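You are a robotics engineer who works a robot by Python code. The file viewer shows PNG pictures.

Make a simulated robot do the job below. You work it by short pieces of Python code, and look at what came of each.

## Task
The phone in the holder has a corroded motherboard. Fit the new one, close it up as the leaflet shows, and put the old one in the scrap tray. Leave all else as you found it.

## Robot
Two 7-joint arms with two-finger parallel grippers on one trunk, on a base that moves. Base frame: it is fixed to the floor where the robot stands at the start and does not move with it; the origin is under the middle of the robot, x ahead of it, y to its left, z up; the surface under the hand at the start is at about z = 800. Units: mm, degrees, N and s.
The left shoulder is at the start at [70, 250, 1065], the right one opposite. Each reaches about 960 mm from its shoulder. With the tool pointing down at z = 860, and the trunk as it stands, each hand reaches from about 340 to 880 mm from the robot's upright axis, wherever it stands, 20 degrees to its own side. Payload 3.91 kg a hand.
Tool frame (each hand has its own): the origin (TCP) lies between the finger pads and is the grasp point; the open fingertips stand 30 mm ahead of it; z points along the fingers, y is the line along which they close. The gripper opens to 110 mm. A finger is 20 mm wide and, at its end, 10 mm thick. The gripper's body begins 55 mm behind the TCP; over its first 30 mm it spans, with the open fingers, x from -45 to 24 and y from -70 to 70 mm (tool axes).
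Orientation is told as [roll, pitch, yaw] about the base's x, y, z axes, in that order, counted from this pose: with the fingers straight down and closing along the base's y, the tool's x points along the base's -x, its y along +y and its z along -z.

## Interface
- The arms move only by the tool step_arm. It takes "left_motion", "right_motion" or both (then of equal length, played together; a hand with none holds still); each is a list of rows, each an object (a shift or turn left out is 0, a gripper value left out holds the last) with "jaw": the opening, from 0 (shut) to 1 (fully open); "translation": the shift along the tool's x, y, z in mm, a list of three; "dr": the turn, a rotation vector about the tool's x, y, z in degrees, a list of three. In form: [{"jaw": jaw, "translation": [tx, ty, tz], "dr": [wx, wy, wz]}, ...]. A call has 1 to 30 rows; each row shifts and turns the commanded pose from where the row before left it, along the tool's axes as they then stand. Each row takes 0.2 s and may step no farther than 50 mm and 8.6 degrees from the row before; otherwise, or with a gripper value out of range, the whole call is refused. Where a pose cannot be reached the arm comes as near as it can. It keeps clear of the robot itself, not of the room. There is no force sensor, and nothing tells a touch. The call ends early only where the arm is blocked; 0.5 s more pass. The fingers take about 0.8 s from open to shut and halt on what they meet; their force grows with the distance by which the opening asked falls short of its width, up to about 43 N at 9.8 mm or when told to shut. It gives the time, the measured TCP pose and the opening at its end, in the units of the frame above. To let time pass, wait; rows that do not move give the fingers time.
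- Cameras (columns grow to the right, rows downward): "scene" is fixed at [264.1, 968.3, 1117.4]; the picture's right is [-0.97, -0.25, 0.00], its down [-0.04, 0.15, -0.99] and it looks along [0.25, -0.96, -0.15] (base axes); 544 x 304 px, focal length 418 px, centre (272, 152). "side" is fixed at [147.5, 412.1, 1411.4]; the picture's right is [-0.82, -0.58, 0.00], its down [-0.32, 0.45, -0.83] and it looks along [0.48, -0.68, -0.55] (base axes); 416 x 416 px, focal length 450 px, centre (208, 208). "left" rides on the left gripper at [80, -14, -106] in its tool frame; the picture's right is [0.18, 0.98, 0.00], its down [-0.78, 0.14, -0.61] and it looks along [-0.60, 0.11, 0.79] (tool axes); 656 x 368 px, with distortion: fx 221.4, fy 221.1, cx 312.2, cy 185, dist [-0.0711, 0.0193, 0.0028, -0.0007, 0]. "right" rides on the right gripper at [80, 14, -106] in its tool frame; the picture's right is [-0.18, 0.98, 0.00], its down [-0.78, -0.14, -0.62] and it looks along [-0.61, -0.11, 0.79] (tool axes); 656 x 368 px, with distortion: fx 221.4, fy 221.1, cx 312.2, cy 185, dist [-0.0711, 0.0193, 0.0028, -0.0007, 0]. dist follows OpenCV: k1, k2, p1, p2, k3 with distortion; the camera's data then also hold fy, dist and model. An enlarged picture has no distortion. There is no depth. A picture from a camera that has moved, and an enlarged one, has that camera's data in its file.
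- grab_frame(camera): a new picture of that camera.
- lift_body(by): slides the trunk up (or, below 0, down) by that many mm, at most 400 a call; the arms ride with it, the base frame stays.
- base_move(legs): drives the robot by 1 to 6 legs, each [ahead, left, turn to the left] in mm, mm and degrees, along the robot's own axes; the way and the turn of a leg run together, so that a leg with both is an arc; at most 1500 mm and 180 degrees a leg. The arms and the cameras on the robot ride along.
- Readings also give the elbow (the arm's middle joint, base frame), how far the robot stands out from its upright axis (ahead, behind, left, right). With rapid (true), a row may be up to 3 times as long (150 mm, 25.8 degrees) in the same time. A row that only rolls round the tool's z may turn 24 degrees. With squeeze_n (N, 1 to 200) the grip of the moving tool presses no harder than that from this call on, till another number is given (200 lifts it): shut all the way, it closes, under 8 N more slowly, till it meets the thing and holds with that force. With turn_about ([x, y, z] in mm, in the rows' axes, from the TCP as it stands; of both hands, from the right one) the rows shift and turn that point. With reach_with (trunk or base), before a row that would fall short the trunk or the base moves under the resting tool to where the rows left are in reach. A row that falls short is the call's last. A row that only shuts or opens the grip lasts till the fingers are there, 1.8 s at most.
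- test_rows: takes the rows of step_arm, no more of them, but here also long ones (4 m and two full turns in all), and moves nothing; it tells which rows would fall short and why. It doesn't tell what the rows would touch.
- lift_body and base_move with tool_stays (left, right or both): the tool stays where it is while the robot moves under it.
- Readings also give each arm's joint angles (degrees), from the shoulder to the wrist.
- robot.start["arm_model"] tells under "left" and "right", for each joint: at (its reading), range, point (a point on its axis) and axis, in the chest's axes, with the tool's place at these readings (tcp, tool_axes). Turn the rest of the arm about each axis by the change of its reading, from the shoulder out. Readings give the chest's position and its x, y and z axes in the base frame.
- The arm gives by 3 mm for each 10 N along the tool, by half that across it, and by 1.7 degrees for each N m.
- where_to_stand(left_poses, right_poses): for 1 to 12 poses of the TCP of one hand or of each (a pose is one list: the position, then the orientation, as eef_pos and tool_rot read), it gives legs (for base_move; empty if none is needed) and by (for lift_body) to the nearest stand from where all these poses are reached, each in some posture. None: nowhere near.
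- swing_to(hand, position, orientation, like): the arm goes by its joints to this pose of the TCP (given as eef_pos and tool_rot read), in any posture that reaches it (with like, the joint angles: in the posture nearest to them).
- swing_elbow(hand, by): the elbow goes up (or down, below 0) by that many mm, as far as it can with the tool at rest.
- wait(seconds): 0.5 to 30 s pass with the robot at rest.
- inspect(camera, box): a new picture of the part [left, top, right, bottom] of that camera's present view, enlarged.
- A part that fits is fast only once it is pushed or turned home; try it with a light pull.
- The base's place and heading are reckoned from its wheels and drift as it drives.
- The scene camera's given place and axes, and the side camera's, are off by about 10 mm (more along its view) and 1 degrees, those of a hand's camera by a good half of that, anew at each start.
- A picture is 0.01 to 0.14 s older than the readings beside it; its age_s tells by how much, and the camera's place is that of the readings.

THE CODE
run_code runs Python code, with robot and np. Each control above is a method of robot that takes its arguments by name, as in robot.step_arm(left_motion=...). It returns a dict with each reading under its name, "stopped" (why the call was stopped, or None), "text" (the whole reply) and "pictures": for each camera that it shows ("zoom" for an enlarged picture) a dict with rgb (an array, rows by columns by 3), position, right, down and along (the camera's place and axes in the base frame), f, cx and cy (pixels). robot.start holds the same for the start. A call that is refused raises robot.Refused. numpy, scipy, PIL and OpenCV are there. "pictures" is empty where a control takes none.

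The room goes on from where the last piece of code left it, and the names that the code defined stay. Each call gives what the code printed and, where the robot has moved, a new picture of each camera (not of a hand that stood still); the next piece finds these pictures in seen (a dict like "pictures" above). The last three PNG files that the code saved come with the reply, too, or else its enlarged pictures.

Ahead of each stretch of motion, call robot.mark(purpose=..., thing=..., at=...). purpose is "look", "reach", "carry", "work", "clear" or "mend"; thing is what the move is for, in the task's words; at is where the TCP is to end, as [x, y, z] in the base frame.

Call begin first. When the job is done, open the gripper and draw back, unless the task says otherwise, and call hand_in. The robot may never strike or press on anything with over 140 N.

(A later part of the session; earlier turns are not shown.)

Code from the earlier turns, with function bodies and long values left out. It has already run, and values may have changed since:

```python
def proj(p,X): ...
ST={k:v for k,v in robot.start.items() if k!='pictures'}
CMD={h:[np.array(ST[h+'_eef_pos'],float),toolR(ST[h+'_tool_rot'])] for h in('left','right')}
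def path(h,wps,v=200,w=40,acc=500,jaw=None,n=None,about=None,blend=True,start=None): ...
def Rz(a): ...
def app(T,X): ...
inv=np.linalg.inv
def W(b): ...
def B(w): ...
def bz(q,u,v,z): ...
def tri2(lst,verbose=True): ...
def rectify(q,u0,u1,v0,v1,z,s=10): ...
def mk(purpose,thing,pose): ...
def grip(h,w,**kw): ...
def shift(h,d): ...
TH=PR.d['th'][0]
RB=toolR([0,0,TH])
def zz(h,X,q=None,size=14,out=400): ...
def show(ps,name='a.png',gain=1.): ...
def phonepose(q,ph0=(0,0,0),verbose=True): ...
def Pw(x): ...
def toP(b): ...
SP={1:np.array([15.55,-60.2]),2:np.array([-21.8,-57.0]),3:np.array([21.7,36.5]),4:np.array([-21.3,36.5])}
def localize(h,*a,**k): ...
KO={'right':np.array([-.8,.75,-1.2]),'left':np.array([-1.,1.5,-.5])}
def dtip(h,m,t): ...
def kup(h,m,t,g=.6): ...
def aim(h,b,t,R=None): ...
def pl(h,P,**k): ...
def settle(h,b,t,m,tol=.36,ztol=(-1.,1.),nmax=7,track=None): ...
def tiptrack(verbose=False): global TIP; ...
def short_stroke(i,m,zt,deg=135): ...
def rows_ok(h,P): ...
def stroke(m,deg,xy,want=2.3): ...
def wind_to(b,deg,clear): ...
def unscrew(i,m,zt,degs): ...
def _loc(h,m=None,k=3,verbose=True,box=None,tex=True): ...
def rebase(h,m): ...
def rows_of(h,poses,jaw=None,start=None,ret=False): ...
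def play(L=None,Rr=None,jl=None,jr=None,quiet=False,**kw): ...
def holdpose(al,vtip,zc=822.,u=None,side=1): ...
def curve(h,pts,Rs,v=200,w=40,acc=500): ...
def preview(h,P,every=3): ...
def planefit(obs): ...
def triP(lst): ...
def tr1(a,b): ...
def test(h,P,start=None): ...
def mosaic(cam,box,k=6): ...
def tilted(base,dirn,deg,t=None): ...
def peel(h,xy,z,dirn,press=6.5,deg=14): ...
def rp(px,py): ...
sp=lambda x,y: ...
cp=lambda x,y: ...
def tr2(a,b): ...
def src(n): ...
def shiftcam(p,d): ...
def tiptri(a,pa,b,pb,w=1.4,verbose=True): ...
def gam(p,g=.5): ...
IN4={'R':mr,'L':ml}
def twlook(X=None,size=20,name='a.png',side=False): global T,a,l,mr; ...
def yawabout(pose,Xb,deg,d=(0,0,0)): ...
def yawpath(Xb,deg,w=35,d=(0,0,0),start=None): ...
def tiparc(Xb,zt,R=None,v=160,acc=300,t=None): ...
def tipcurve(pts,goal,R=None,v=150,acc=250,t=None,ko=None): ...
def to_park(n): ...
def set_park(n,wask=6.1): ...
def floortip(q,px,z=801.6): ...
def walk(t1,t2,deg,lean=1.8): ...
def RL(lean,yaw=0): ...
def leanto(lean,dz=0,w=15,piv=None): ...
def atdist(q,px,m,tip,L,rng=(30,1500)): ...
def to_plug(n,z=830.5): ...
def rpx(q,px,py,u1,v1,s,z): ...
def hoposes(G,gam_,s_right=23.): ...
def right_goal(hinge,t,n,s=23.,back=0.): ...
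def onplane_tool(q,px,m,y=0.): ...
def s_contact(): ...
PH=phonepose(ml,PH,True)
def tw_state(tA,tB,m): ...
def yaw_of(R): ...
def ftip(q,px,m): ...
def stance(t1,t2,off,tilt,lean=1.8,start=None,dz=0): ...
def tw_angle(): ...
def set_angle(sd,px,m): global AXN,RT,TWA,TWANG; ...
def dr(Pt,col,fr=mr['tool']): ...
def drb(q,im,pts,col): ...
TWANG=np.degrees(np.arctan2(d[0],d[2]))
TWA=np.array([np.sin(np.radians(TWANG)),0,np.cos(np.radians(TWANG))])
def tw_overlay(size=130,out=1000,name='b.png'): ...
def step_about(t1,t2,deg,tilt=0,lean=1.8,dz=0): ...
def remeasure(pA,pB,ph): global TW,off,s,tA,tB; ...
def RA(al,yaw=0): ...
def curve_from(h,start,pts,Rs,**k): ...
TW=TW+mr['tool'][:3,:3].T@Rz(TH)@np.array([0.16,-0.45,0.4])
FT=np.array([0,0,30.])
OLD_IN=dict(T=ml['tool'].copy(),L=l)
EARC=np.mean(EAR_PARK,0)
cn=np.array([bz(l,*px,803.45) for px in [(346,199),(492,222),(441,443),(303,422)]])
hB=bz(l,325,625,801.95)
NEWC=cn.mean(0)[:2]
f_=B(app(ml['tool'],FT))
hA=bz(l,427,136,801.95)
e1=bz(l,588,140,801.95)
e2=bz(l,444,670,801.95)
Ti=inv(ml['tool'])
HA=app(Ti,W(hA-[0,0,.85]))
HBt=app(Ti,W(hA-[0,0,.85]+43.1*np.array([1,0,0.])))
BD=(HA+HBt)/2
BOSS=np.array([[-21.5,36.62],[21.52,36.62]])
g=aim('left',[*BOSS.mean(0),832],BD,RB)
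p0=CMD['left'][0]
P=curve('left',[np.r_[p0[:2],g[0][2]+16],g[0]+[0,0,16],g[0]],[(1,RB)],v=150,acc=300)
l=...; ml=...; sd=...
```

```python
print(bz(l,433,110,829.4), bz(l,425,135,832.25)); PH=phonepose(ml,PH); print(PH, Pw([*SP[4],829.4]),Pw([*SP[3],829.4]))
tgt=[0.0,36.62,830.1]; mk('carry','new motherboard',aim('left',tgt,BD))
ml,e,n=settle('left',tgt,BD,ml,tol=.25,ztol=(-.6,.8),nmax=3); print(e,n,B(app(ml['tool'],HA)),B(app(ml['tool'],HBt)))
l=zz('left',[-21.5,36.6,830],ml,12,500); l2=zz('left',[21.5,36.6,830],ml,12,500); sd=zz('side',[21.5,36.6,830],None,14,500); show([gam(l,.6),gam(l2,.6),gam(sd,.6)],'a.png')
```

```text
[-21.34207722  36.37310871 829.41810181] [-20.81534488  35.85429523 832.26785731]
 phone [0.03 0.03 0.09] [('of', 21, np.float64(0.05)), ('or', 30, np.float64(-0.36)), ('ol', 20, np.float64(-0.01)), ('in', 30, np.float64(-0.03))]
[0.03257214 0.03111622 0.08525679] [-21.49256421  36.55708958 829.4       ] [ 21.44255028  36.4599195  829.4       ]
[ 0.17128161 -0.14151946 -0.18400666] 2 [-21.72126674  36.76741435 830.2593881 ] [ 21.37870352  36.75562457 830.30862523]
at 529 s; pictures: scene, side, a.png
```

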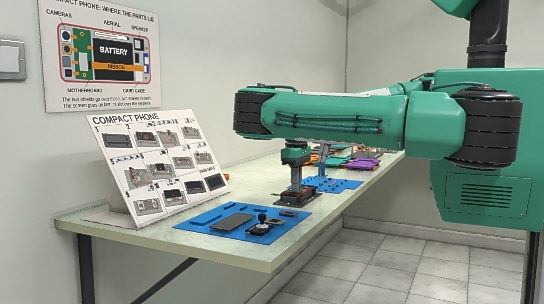

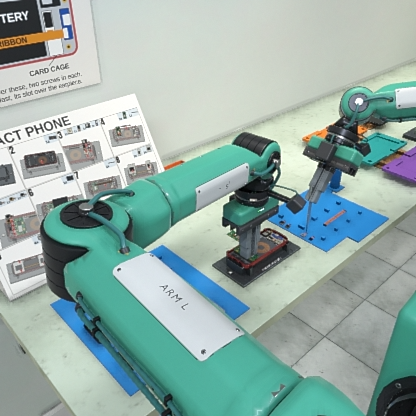

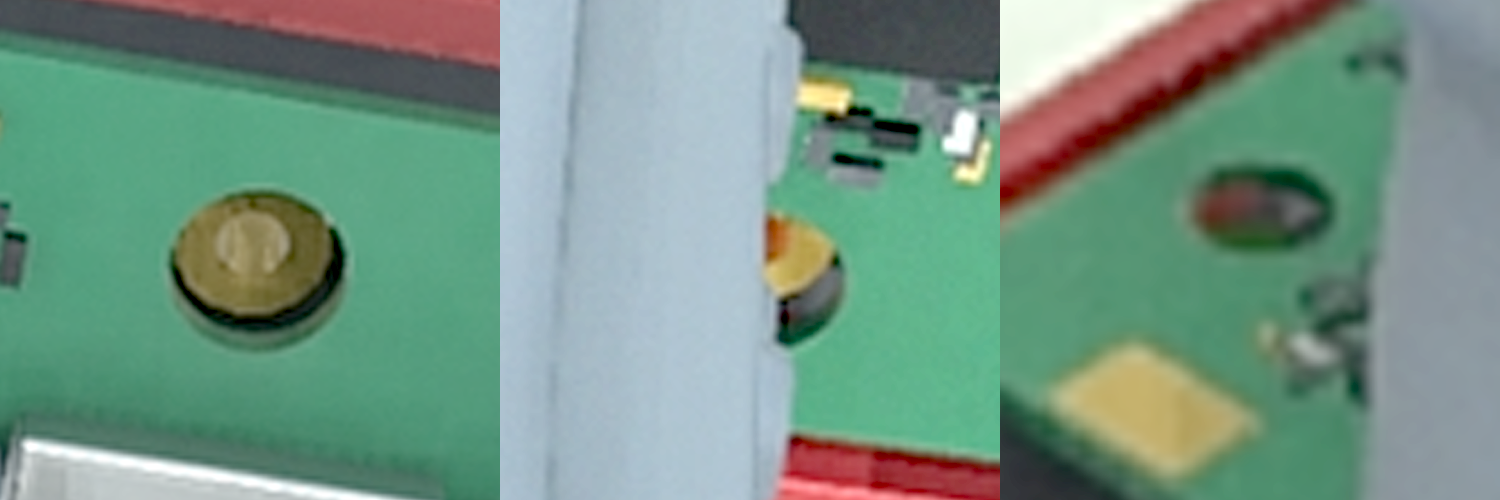

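```python
print(bz(l,253,245,829.4),bz(l,260,270,831.1))
g=aim('left',[0.0,36.55,828.0],BD); pl('left',path('left',[g],v=6))
ml=localize('left',verbose=False); print(B(app(ml['tool'],HA)),B(app(ml['tool'],HBt)),dtip('left',ml,BD),KO['left'])
l=zz('left',[-21.5,36.6,829],ml,12,500); l2=zz('left',[21.5,36.6,829],ml,12,500); sd=zz('side',[21.5,36.6,829],None,14,500); show([gam(l,.6),gam(l2,.6),gam(sd,.6)],'a.png')
```

```text
[-21.35250814  36.71426112 829.41828284] [-21.58463153  36.80395025 831.11831703]
[-21.93875084  36.81161409 828.89802699] [ 21.16121377  36.79347146 828.95018916] [-0.18862776 -1.55081041  0.94338393] [ 0.22430696 -1.77629391  0.02992576]
at 530 s; pictures: scene, side, a.png
```

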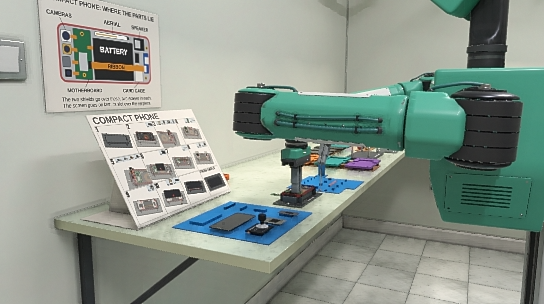

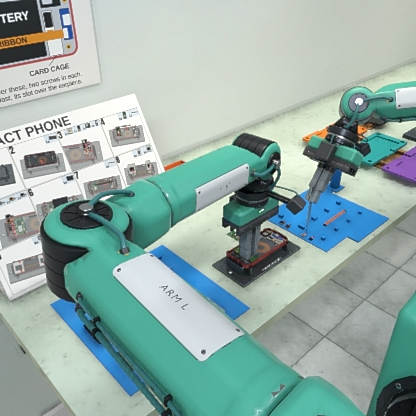

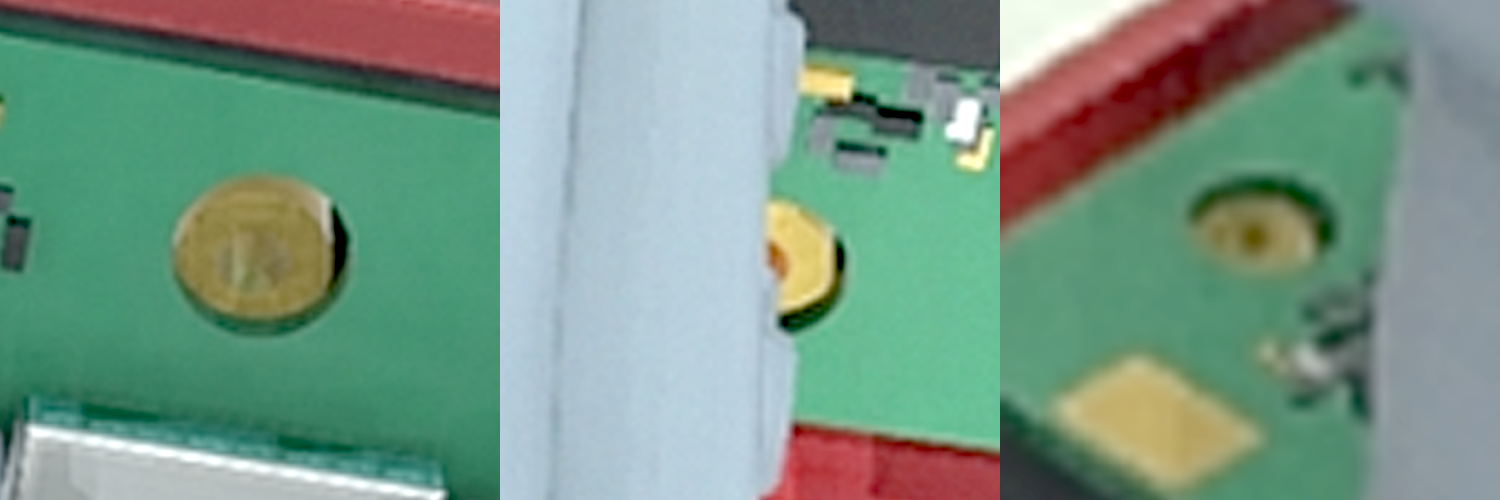

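```python
g1=shift('left',[0.35,-0.2,-0.6]); pl('left',[g1])
ml=localize('left',verbose=False); z_=B(app(ml['tool'],BD)); print(z_,dtip('left',ml,BD))
if z_[2]<828.5:
    g=shift('left',[0,0,824.2-(z_[2]-dtip('left',ml,BD)[2]+.3)]); pl('left',path('left',[g],v=7))
    ml=localize('left',verbose=False); print(B(app(ml['tool'],BD)),dtip('left',ml,BD))
l=zz('left',[0,36.6,826],ml,56,760); sd=zz('side',[0,36.6,827],None,64,760); show([gam(l,.8),gam(sd,.8)],'a.png')
```

```text
[  0.29031584  37.05890263 827.64103368] [ 0.19004796 -1.09492951  0.25989839]
[  0.45553667  37.07453596 824.91832463] [ 0.3528592  -1.08001701  1.03717078]
at 531 s; pictures: scene, left, side, a.png
```

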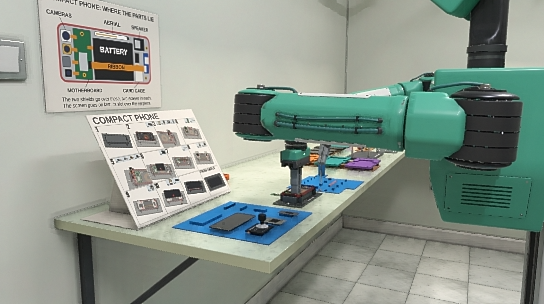

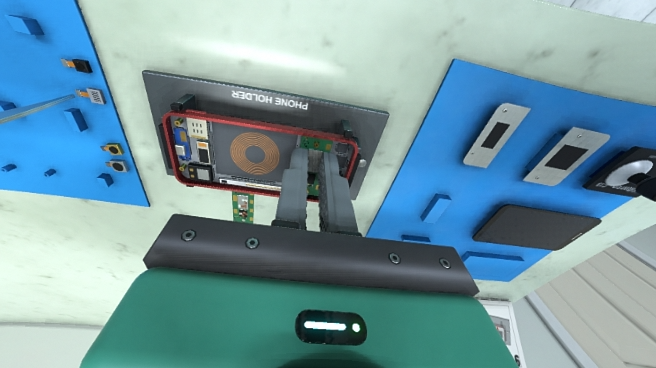

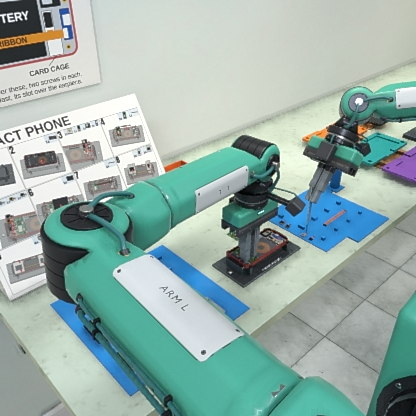

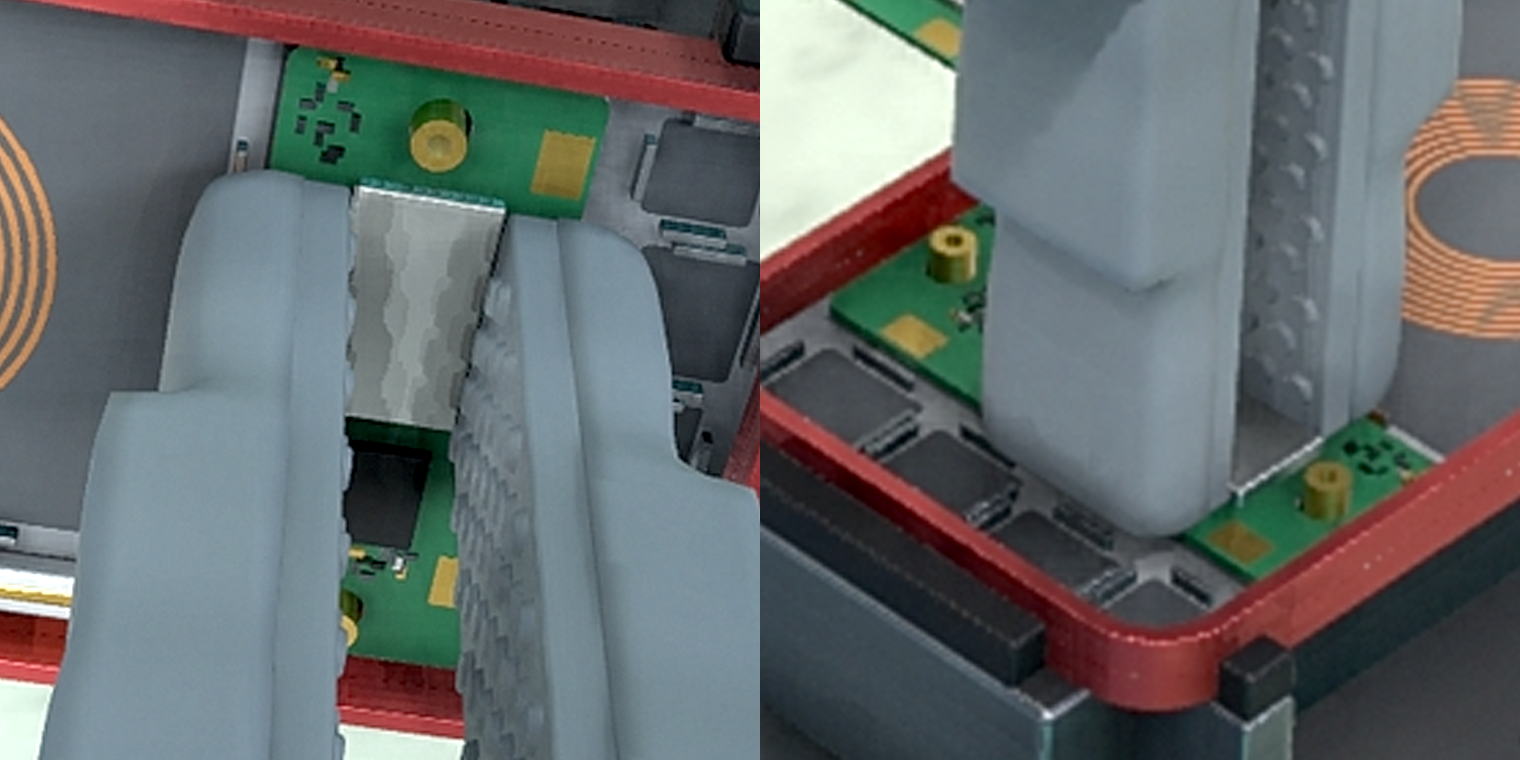

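```python
g=shift('left',[-.3,-.3,0.5]); mk('clear','new motherboard',g)
play([g],quiet=True); grip('left',15)
KO['left']=np.array([0.2,-1.4,0.3])
up=aim('left',[-4.5,36.6,831.5],FT); mk('work','new motherboard',up)
play(path('left',[shift('left',[0,0,3.5]),up],v=25),quiet=True)
ml=localize('left',verbose=False); l0=zz('left',[0,36.6,826],ml,56,760)
grip('left',0,squeeze_n=10)
g=aim('left',[-4.5,36.6,825.0],FT); pl('left',path('left',[g],v=12)+[g])
ml=localize('left',verbose=False); print(B(app(ml['tool'],FT)),dtip('left',ml,FT))
l=zz('left',[0,36.6,826],ml,56,760); show([gam(l0,.8),gam(l,.8)],'a.png')
```

```text
left t 532.3 pos [ 491.3 -218.6  858.3] rot [0.2, 0.2, -11.8] w 14.6 err [-1.4 -3.6  1.2] [ 0.26  0.19 -0.35] q [92.1, -1.5, -94.7, 84.8, -87.4, 85.6, -97.6]
left t 533.9 pos [ 493.2 -219.8  862.1] rot [0.1, 0.2, -11.8] w 0.0 err [-2.  -4.3  0.9] [ 0.16  0.21 -0.35] q [92.3, -1.5, -94.4, 84.4, -87.2, 85.8, -98.0]
[ -4.07148194  36.47806119 828.32389071] [ 0.57967341 -1.55232543  3.60112669]
at 535 s; pictures: scene, left, side, a.png
```

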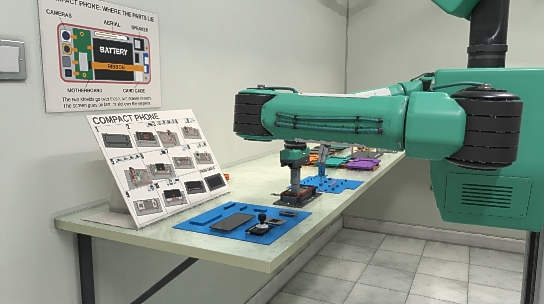

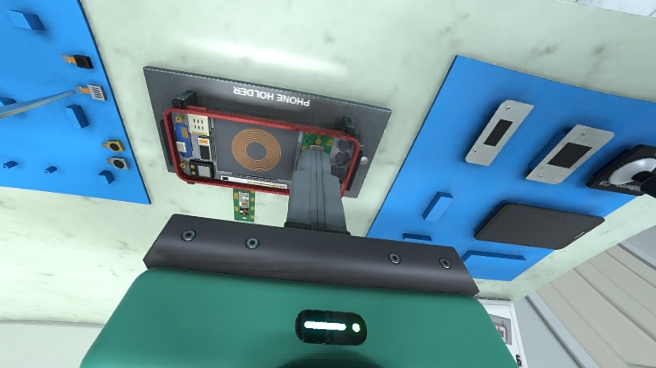

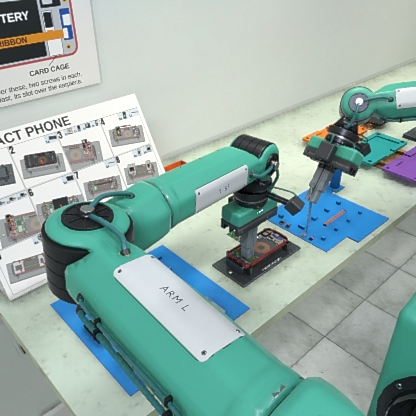

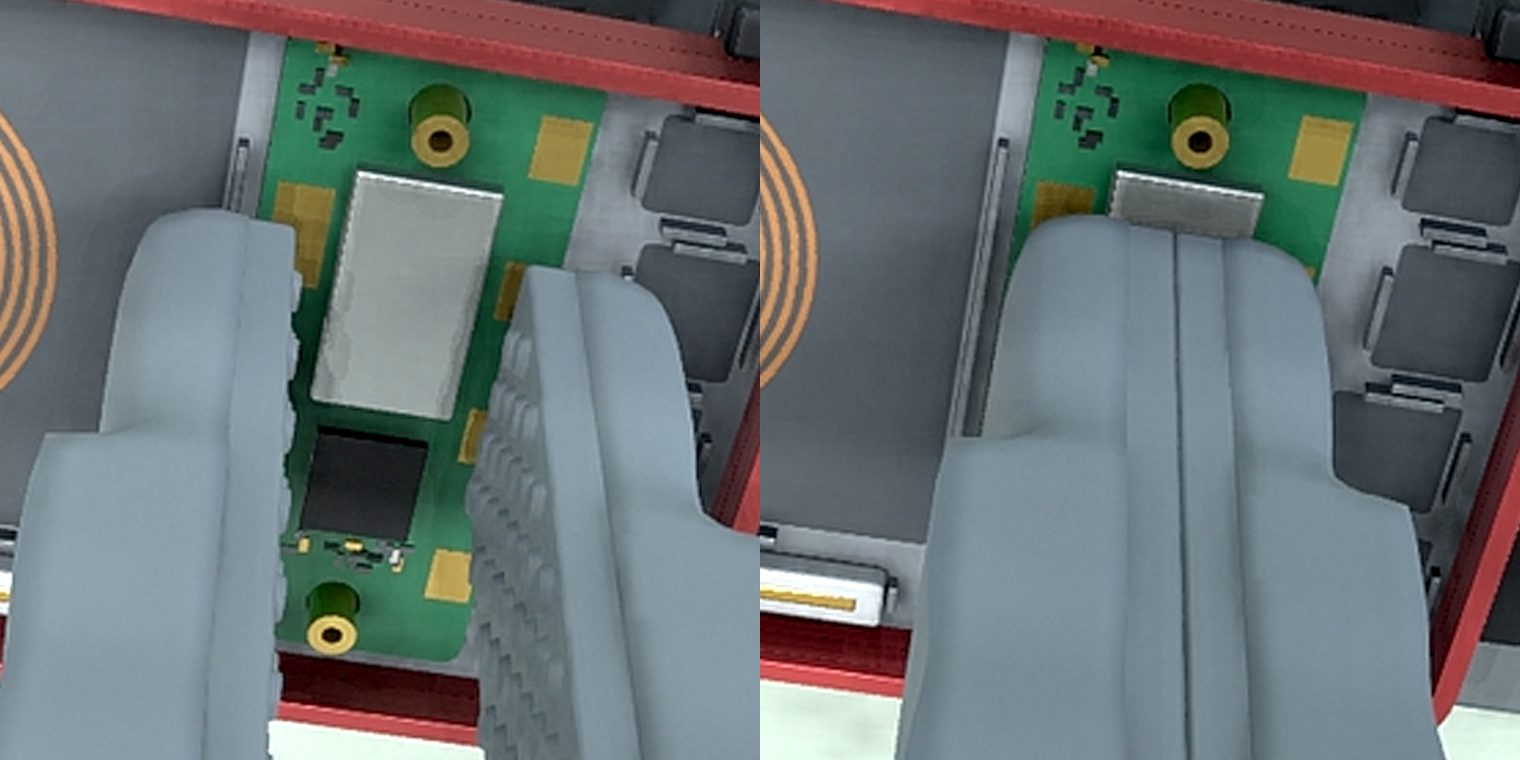

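```python
PH=phonepose(ml,PH); print(PH)
print([toP(bz(l0,*px,826.9)).round(2).tolist() for px in [(357,172),(502,195),(452,421),(310,399)]])
print(toP(bz(l0,440,141,829.4)).round(2),toP(bz(l0,332,635,829.4)).round(2))
# module pockets from the left picture
lp=zz('left',[0,54,825],ml,60,1000); show([gam(lp,.8)],'a.png')
for k,v in IN4.items(): print(k,type(v),v['rgb'].shape if isinstance(v,dict) else '')
q=IN4['L']; im=rectify(q,-30,30,38,68,827.5,20); show([gam(dict(rgb=np.ascontiguousarray(np.rot90(im,-1))),.8)],'b.png')
```

```text
phone [-0.04  0.02  0.06] [('of', 20, np.float64(0.08)), ('or', 30, np.float64(-0.38)), ('ol', 30, np.float64(-0.01)), ('in', 30, np.float64(-0.04))]
[-0.03639184  0.02356912  0.06221132]
[[-16.77, 31.87, 826.92], [-16.81, 42.05, 826.92], [2.09, 42.37, 826.92], [2.03, 31.69, 826.92]]
[-21.28  36.71 829.42] [ 21.7   36.71 829.42]
R <class 'dict'> (1180, 2099, 3)
L <class 'dict'> (1180, 2099, 3)
at 535 s; pictures: a.png, b.png
```

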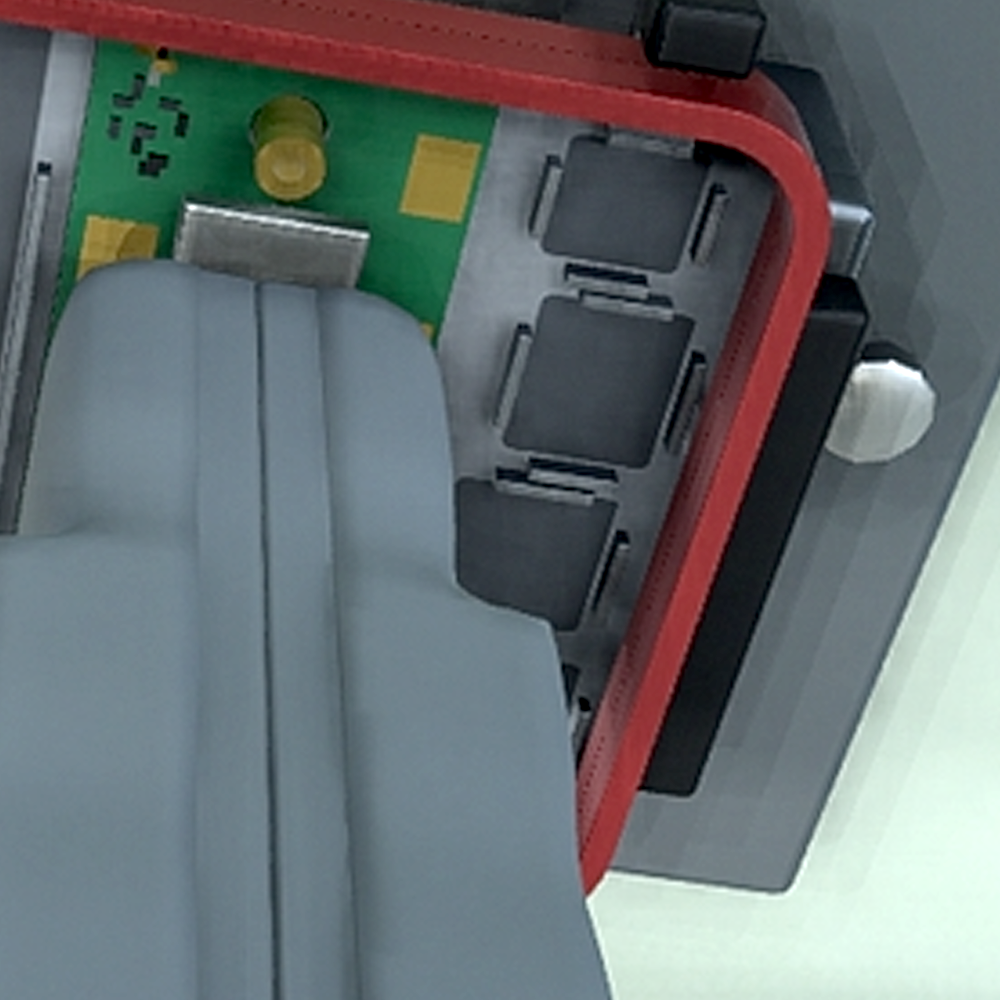

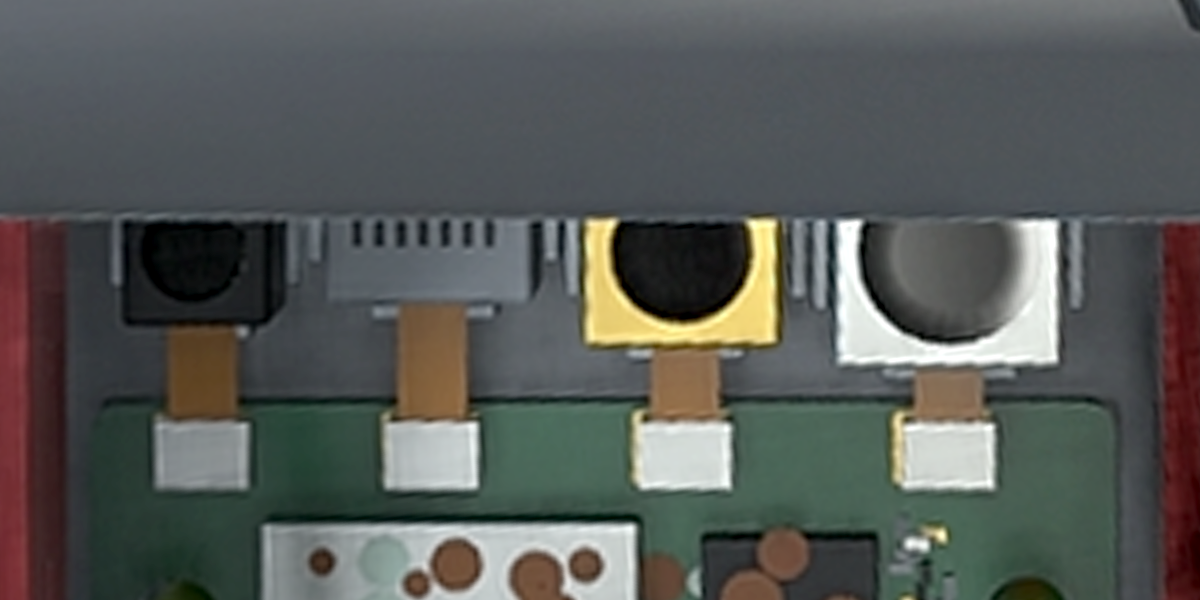

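```python
im=rectify(lp,-28,12,44,68,824.5,20); show([gam(dict(rgb=np.ascontiguousarray(np.rot90(im,-1))),.8)],'b.png')
CORN=np.array([-10,0,31.5]); RP=RA(62)
KO['left']=np.array([0.9,-0.3,0.])
WAITL=lambda u:aim('left',[u,57+28,827.55+22],CORN,RP)
g=WAITL(-9); p0=CMD['left'][0]
P=curve('left',[p0+[0,0,30],W(np.array([-7,80,892.])),g[0]],[(.2,CMD['left'][1]),(1,RP)],v=120,w=42,acc=300)
lows=[min((B(p+R@np.array([x,y,z],float))[2] for x in(-10,10) for y in(-10,10) for z in (31.5,))) for p,R in P]; print(np.round(lows))
print([B(p+R@CORN).round(0).tolist() for p,R in P])
preview('left',P,3)
mr=localize('right',verbose=False); T=B(app(mr['tool'],TW)); print(T)
a=zz('right',[EARC[0],EARC[1]+3,804],mr,24,640); sd=zz('side',[EARC[0],EARC[1]+3,804],None,24,640); show([gam(a,.8),gam(sd,.8)],'a.png')
```

```text
[829. 843. 848. 851. 853. 854. 855. 856. 856. 856. 855. 854. 852. 851. 850. 850.]
[[5.0, 38.0, 829.0], [5.0, 39.0, 843.0], [3.0, 41.0, 849.0], [1.0, 44.0, 852.0], [-1.0, 48.0, 854.0], [-3.0, 52.0, 856.0], [-5.0, 56.0, 857.0], [-6.0, 60.0, 858.0], [-8.0, 64.0, 858.0], [-9.0, 68.0, 858.0], [-9.0, 72.0, 857.0], [-10.0, 75.0, 855.0], [-10.0, 79.0, 853.0], [-10.0, 82.0, 851.0], [-10.0, 84.0, 850.0], [-10.0, 85.0, 850.0]]
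every row is in reach
[ 92.  -1. -95.  84. -88.  85. -98.] 0.0 [ -5.  38. 860.] [[-78.0, 400.0, 1079.0], [-5.0, 38.0, 1050.0]]
[ 90.   3. -90.  85. -81.  83. -89.] 0.0 [ -5.  46. 885.] [[-79.0, 432.0, 1069.0], [17.0, 75.0, 1071.0]]
[ 85.  11. -85.  89. -76.  76. -76.] 0.0 [ -6.  64. 889.] [[-88.0, 486.0, 1035.0], [35.0, 138.0, 1059.0]]
[ 79.  19. -81.  94. -73.  64. -62.] 0.0 [ -7.  82. 888.] [[-108.0, 541.0, 996.0], [33.0, 200.0, 1031.0]]
[ 72.  27. -79. 101. -74.  50. -47.] 0.0 [ -9.  98. 880.] [[-139.0, 588.0, 959.0], [12.0, 251.0, 991.0]]
[ 68.  31. -79. 106. -77.  38. -35.] 0.0 [-10. 108. 873.] [[-161.0, 614.0, 940.0], [-10.0, 276.0, 962.0]]
[ -21.68535237 -140.19349317  808.77170568]
at 535 s; pictures: scene, side, b.png, a.png
```

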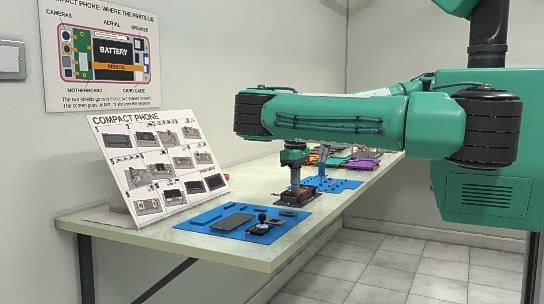

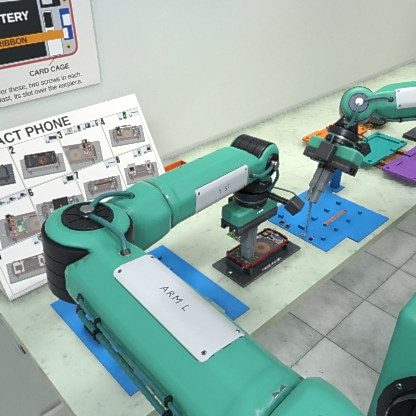

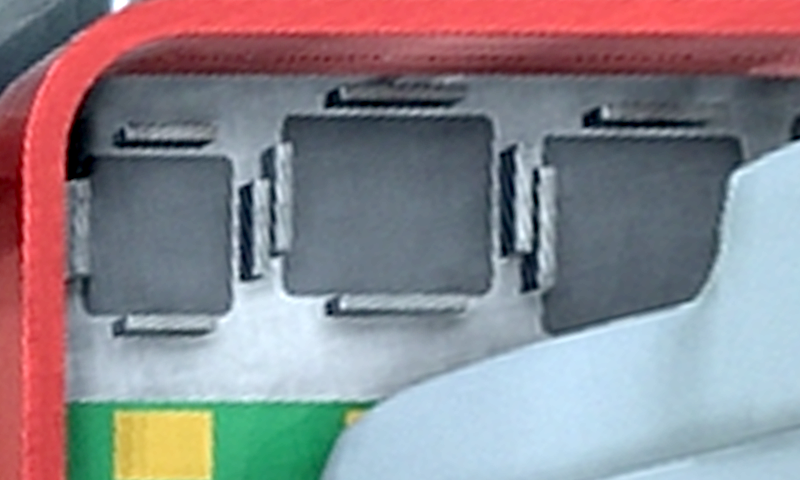

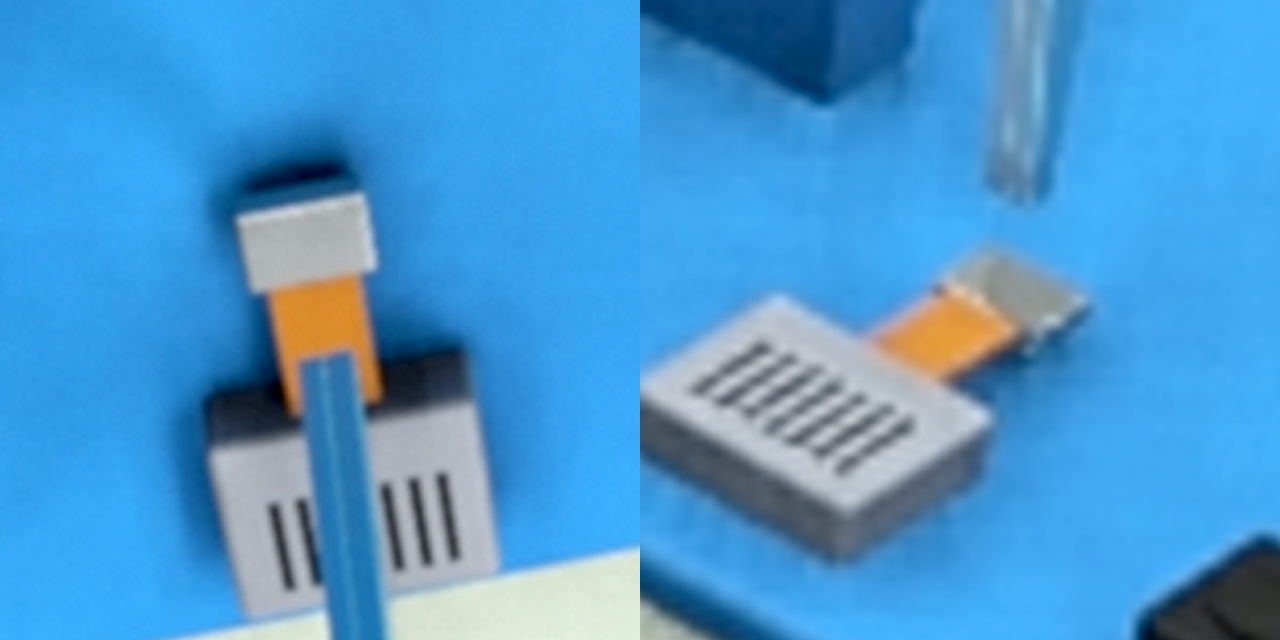

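```python
t1=tiptri(a,(325,355),sd,(381,203),w=1.3); print(t1, T)
pc=np.array([B(tri2([(a,*pa),(sd,*pb)])) for pa,pb in [((236,215),(354,246)),((362,192),(451,303))]])
def plugpose(a,pxs,z=803.2):
    c=np.array([bz(a,*p,z) for p in pxs]); e=(c[0]-c[1])+(c[3]-c[2]); f=(c[3]-c[0])+(c[2]-c[1]); yaw=np.degrees(np.arctan2(e[1],e[0]))
    print(c.round(2).tolist(),'centre',c.mean(0).round(2),'yaw',round(yaw,1),round(np.degrees(np.arctan2(-f[0],f[1])),1)); return c.mean(0),yaw
pcen,pyaw=plugpose(a,[(236,215),(362,192),(376,270),(252,294)])
print([bz(a,*p,804.2).round(2).tolist() for p in [(210,451),(476,398)]])
sdh=tw_angle(); show([sdh['rgb']],'b.png')
```

```text
B [ -21.91 -139.97  808.83] miss [0.22, 0.22]
[ -21.91028125 -139.96791278  808.82575839] [ -21.68535237 -140.19349317  808.77170568]
B [ -19.26 -142.49  803.68] miss [0.0, 0.0]
B [ -23.92 -142.28  803.62] miss [0.01, 0.01]
[[-19.21, -141.96, 803.12], [-23.9, -141.82, 803.12], [-23.85, -138.25, 803.12], [-19.14, -138.33, 803.13]] centre [ -21.53 -140.09  803.12] yaw -1.4 -0.9
[[-16.31, -132.44, 804.13], [-26.7, -132.38, 804.13]]
at 535 s; pictures: b.png
```

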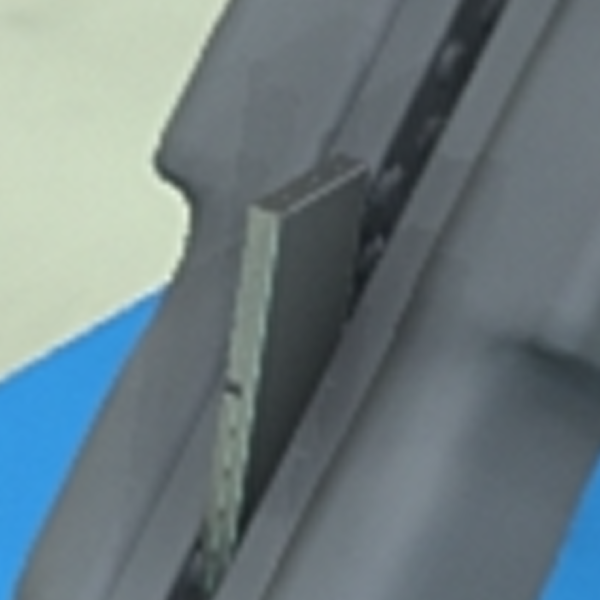

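```python
TW=np.array([47.6,0,96.28]); set_angle(sdh,(262,208),mr)
print('tip dir',np.degrees(np.arcsin((Rz(-TH)@mr['tool'][:3,:3]@TWA)[:2])), proj(a,app(mr['tool'],TW)-Rz(TH)@np.array([0,.65,0])))
kup('right',mr,TW,.8)
gr=aim('right',[pcen[0],pcen[1]-.5,804.5],TW,RL(TWANG+.7,-1)); PRr=path('right',[gr],v=12,w=10,about=TW)
mk('reach','earpiece',gr)
play(P,PRr,quiet=True); ml=localize('left',verbose=False); print(B(app(ml['tool'],CORN)))
twlook([EARC[0],EARC[1],803.5],20,side=True)
print('tip dir',np.degrees(np.arcsin((Rz(-TH)@mr['tool'][:3,:3]@TWA)[:2])))
l=zz('left',[0,42,826],ml,60,700); show([gam(l,.8)],'b.png')
```

```text
heel [-24.2   0.    1.7] L 118.8 angle 35.1 s 27.6 axis x 1.1
tip dir [-0.04965426 -0.18211669] [327.8872584  346.64161484]
[ -8.97900695  85.58979469 849.30291237]
T [ -20.14 -140.83  803.45] w 1.2 t 538.4
tip dir [0.04842011 0.0257556 ]
at 538 s; pictures: scene, right, left, side, a.png, b.png
```

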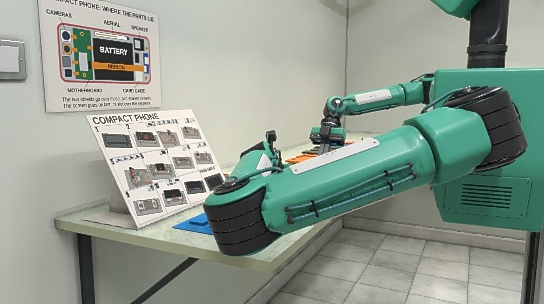

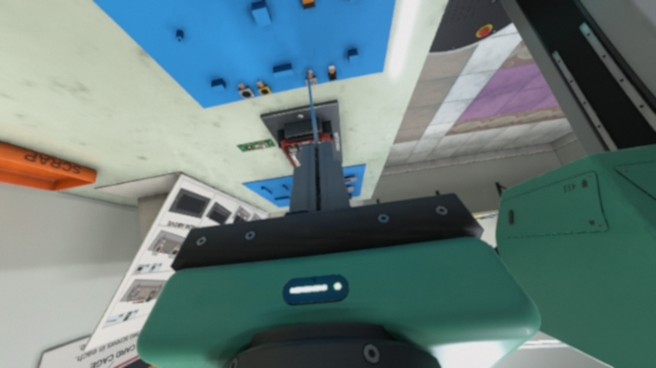

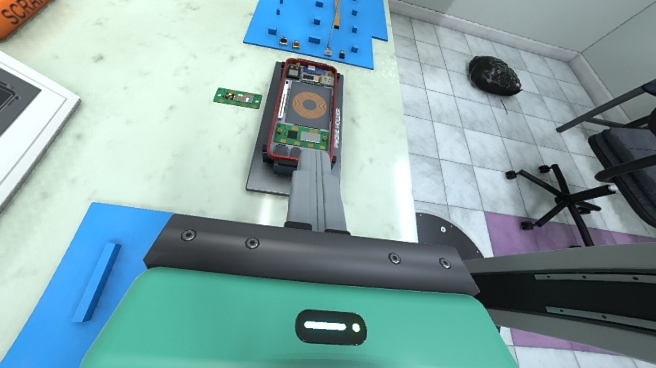

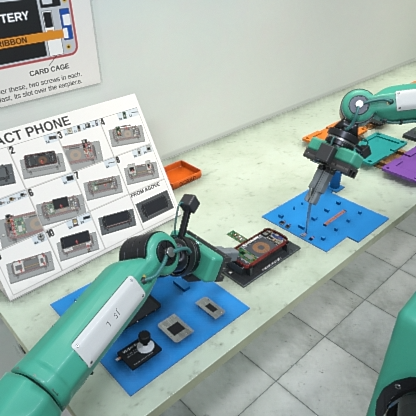

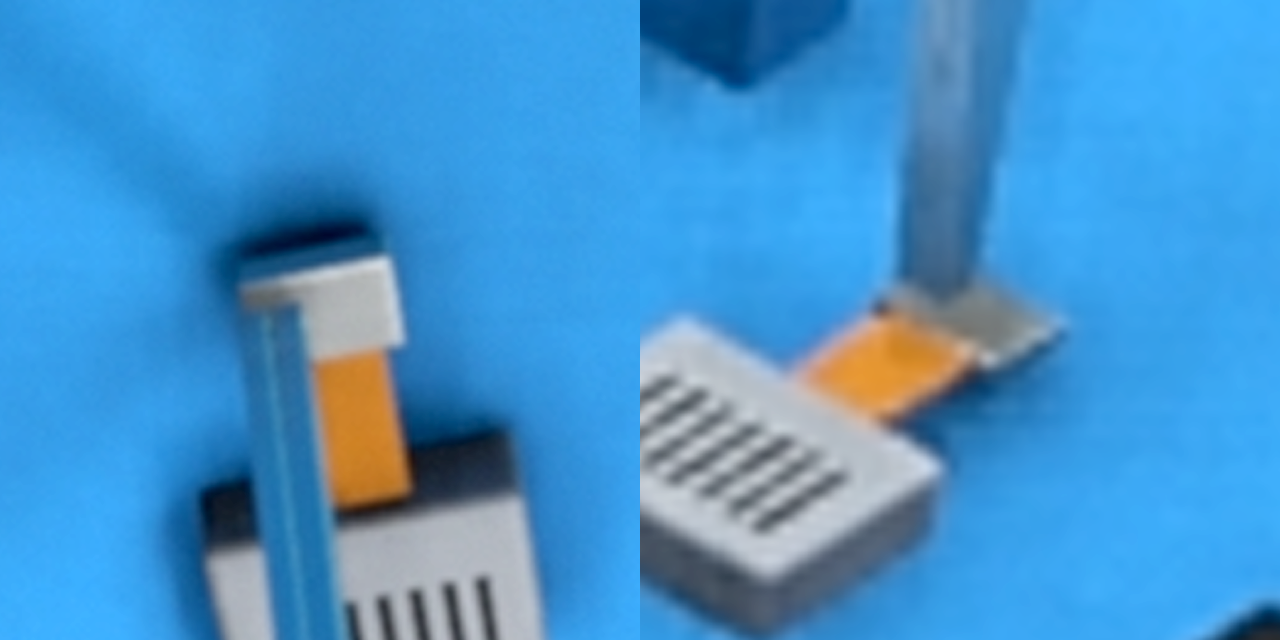

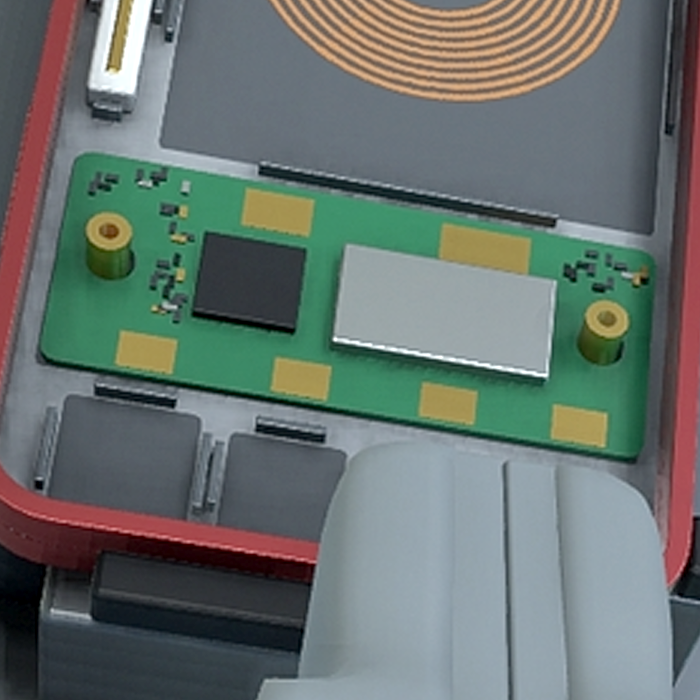

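```python
PH=phonepose(ml,PH)
print([toP(bz(l,*px,826.9)).round(2).tolist() for px in [(345,244),(557,280),(549,378),(332,341)]],toP(bz(l,108,231,829.4)).round(2),toP(bz(l,606,318,829.4)).round(2))
PADS={n:toP(bz(l,*px,825.3)) for n,px in dict(cam1=(146,352),cam2=(301,378),ear=(448,403),cam3=(579,425)).items()}; print({k:v.round(2).tolist() for k,v in PADS.items()})
tg_=[pcen[0],pcen[1]-.5,804.3]
mr,e,n=settle('right',tg_,TW,mr,tol=.5,ztol=(-.9,.9),nmax=3); print(e,n)
twlook([EARC[0],EARC[1],803.5],20)
```

```text
phone [ 0.05  0.09 -0.03] [('on', 28, np.float64(-0.05)), ('of', 30, np.float64(-0.1)), ('or', 30, np.float64(0.02)), ('il', 15, np.float64(-0.04))]
[[1.59, 31.72, 826.92], [-17.26, 31.53, 826.92], [-17.33, 41.9, 826.92], [1.58, 41.97, 826.92]] [ 21.58  36.63 829.42] [-21.45  36.51 829.42]
{'cam1': [16.95, 45.18, 825.33], 'cam2': [3.72, 45.12, 825.32], 'ear': [-9.03, 45.1, 825.32], 'cam3': [-20.54, 45.05, 825.32]}
[0.2925346  0.15509175 0.13558155] 2
T [ -21.82 -140.75  804.16] w 1.2 t 539.4
at 539 s; pictures: scene, side, a.png
```

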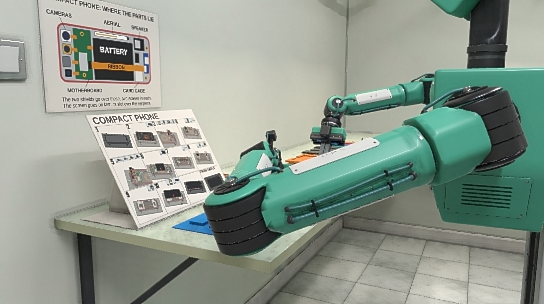

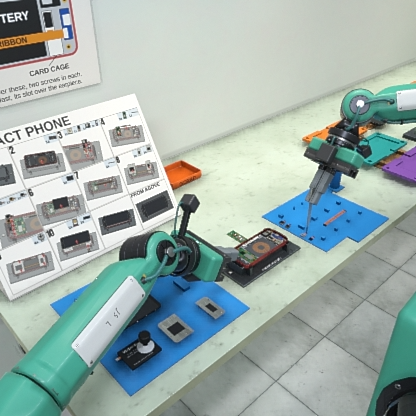

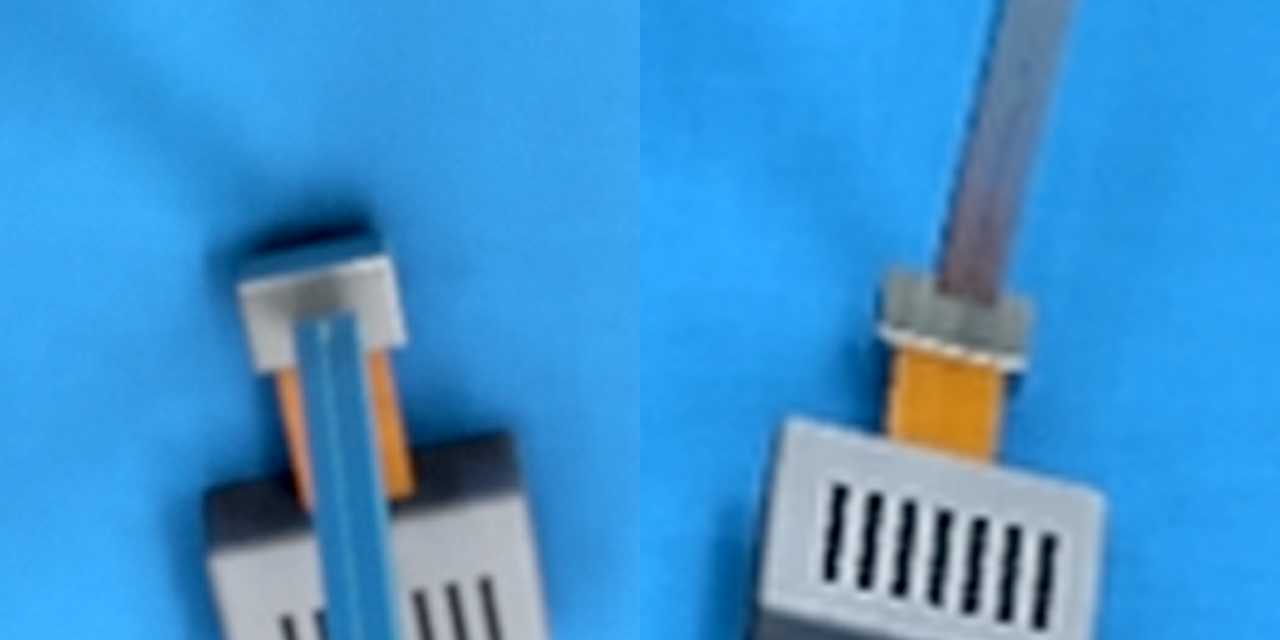

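```python
def topv(q,u,v,z=825.3,h=5,s=36):
    return np.ascontiguousarray(np.rot90(rectify(q,u-h,u+h,v-h,v+h,z,s),-1))
ln=[zz('left',[u,36.6,826],ml,14,700) for u in (-21.5,21.5)]
row1=[topv(IN4['L'],-21.5,36.6),topv(IN4['L'],21.5,36.6),topv(ln[0],-21.5,36.6),topv(ln[1],21.5,36.6)]
row2=[topv(l0,-21.5,36.6),topv(l0,21.5,36.6),topv(lp,-21.5,36.6),topv(OLD_IN['L'],-21.5,36.6)]
im=np.concatenate([np.concatenate(row1,1),np.concatenate(row2,1)],0); show([gam(dict(rgb=im),.75)],'a.png')
def full(q): return np.ascontiguousarray(np.rot90(rectify(q,-29,29,23,50,825.3,24),-1))
lb=zz('left',[0,37,826],ml,60,1300)
im=np.concatenate([full(IN4['L']),full(lb)],0); show([gam(dict(rgb=im),.8)],'b.png')
```

```text
at 539 s; pictures: a.png, b.png
```

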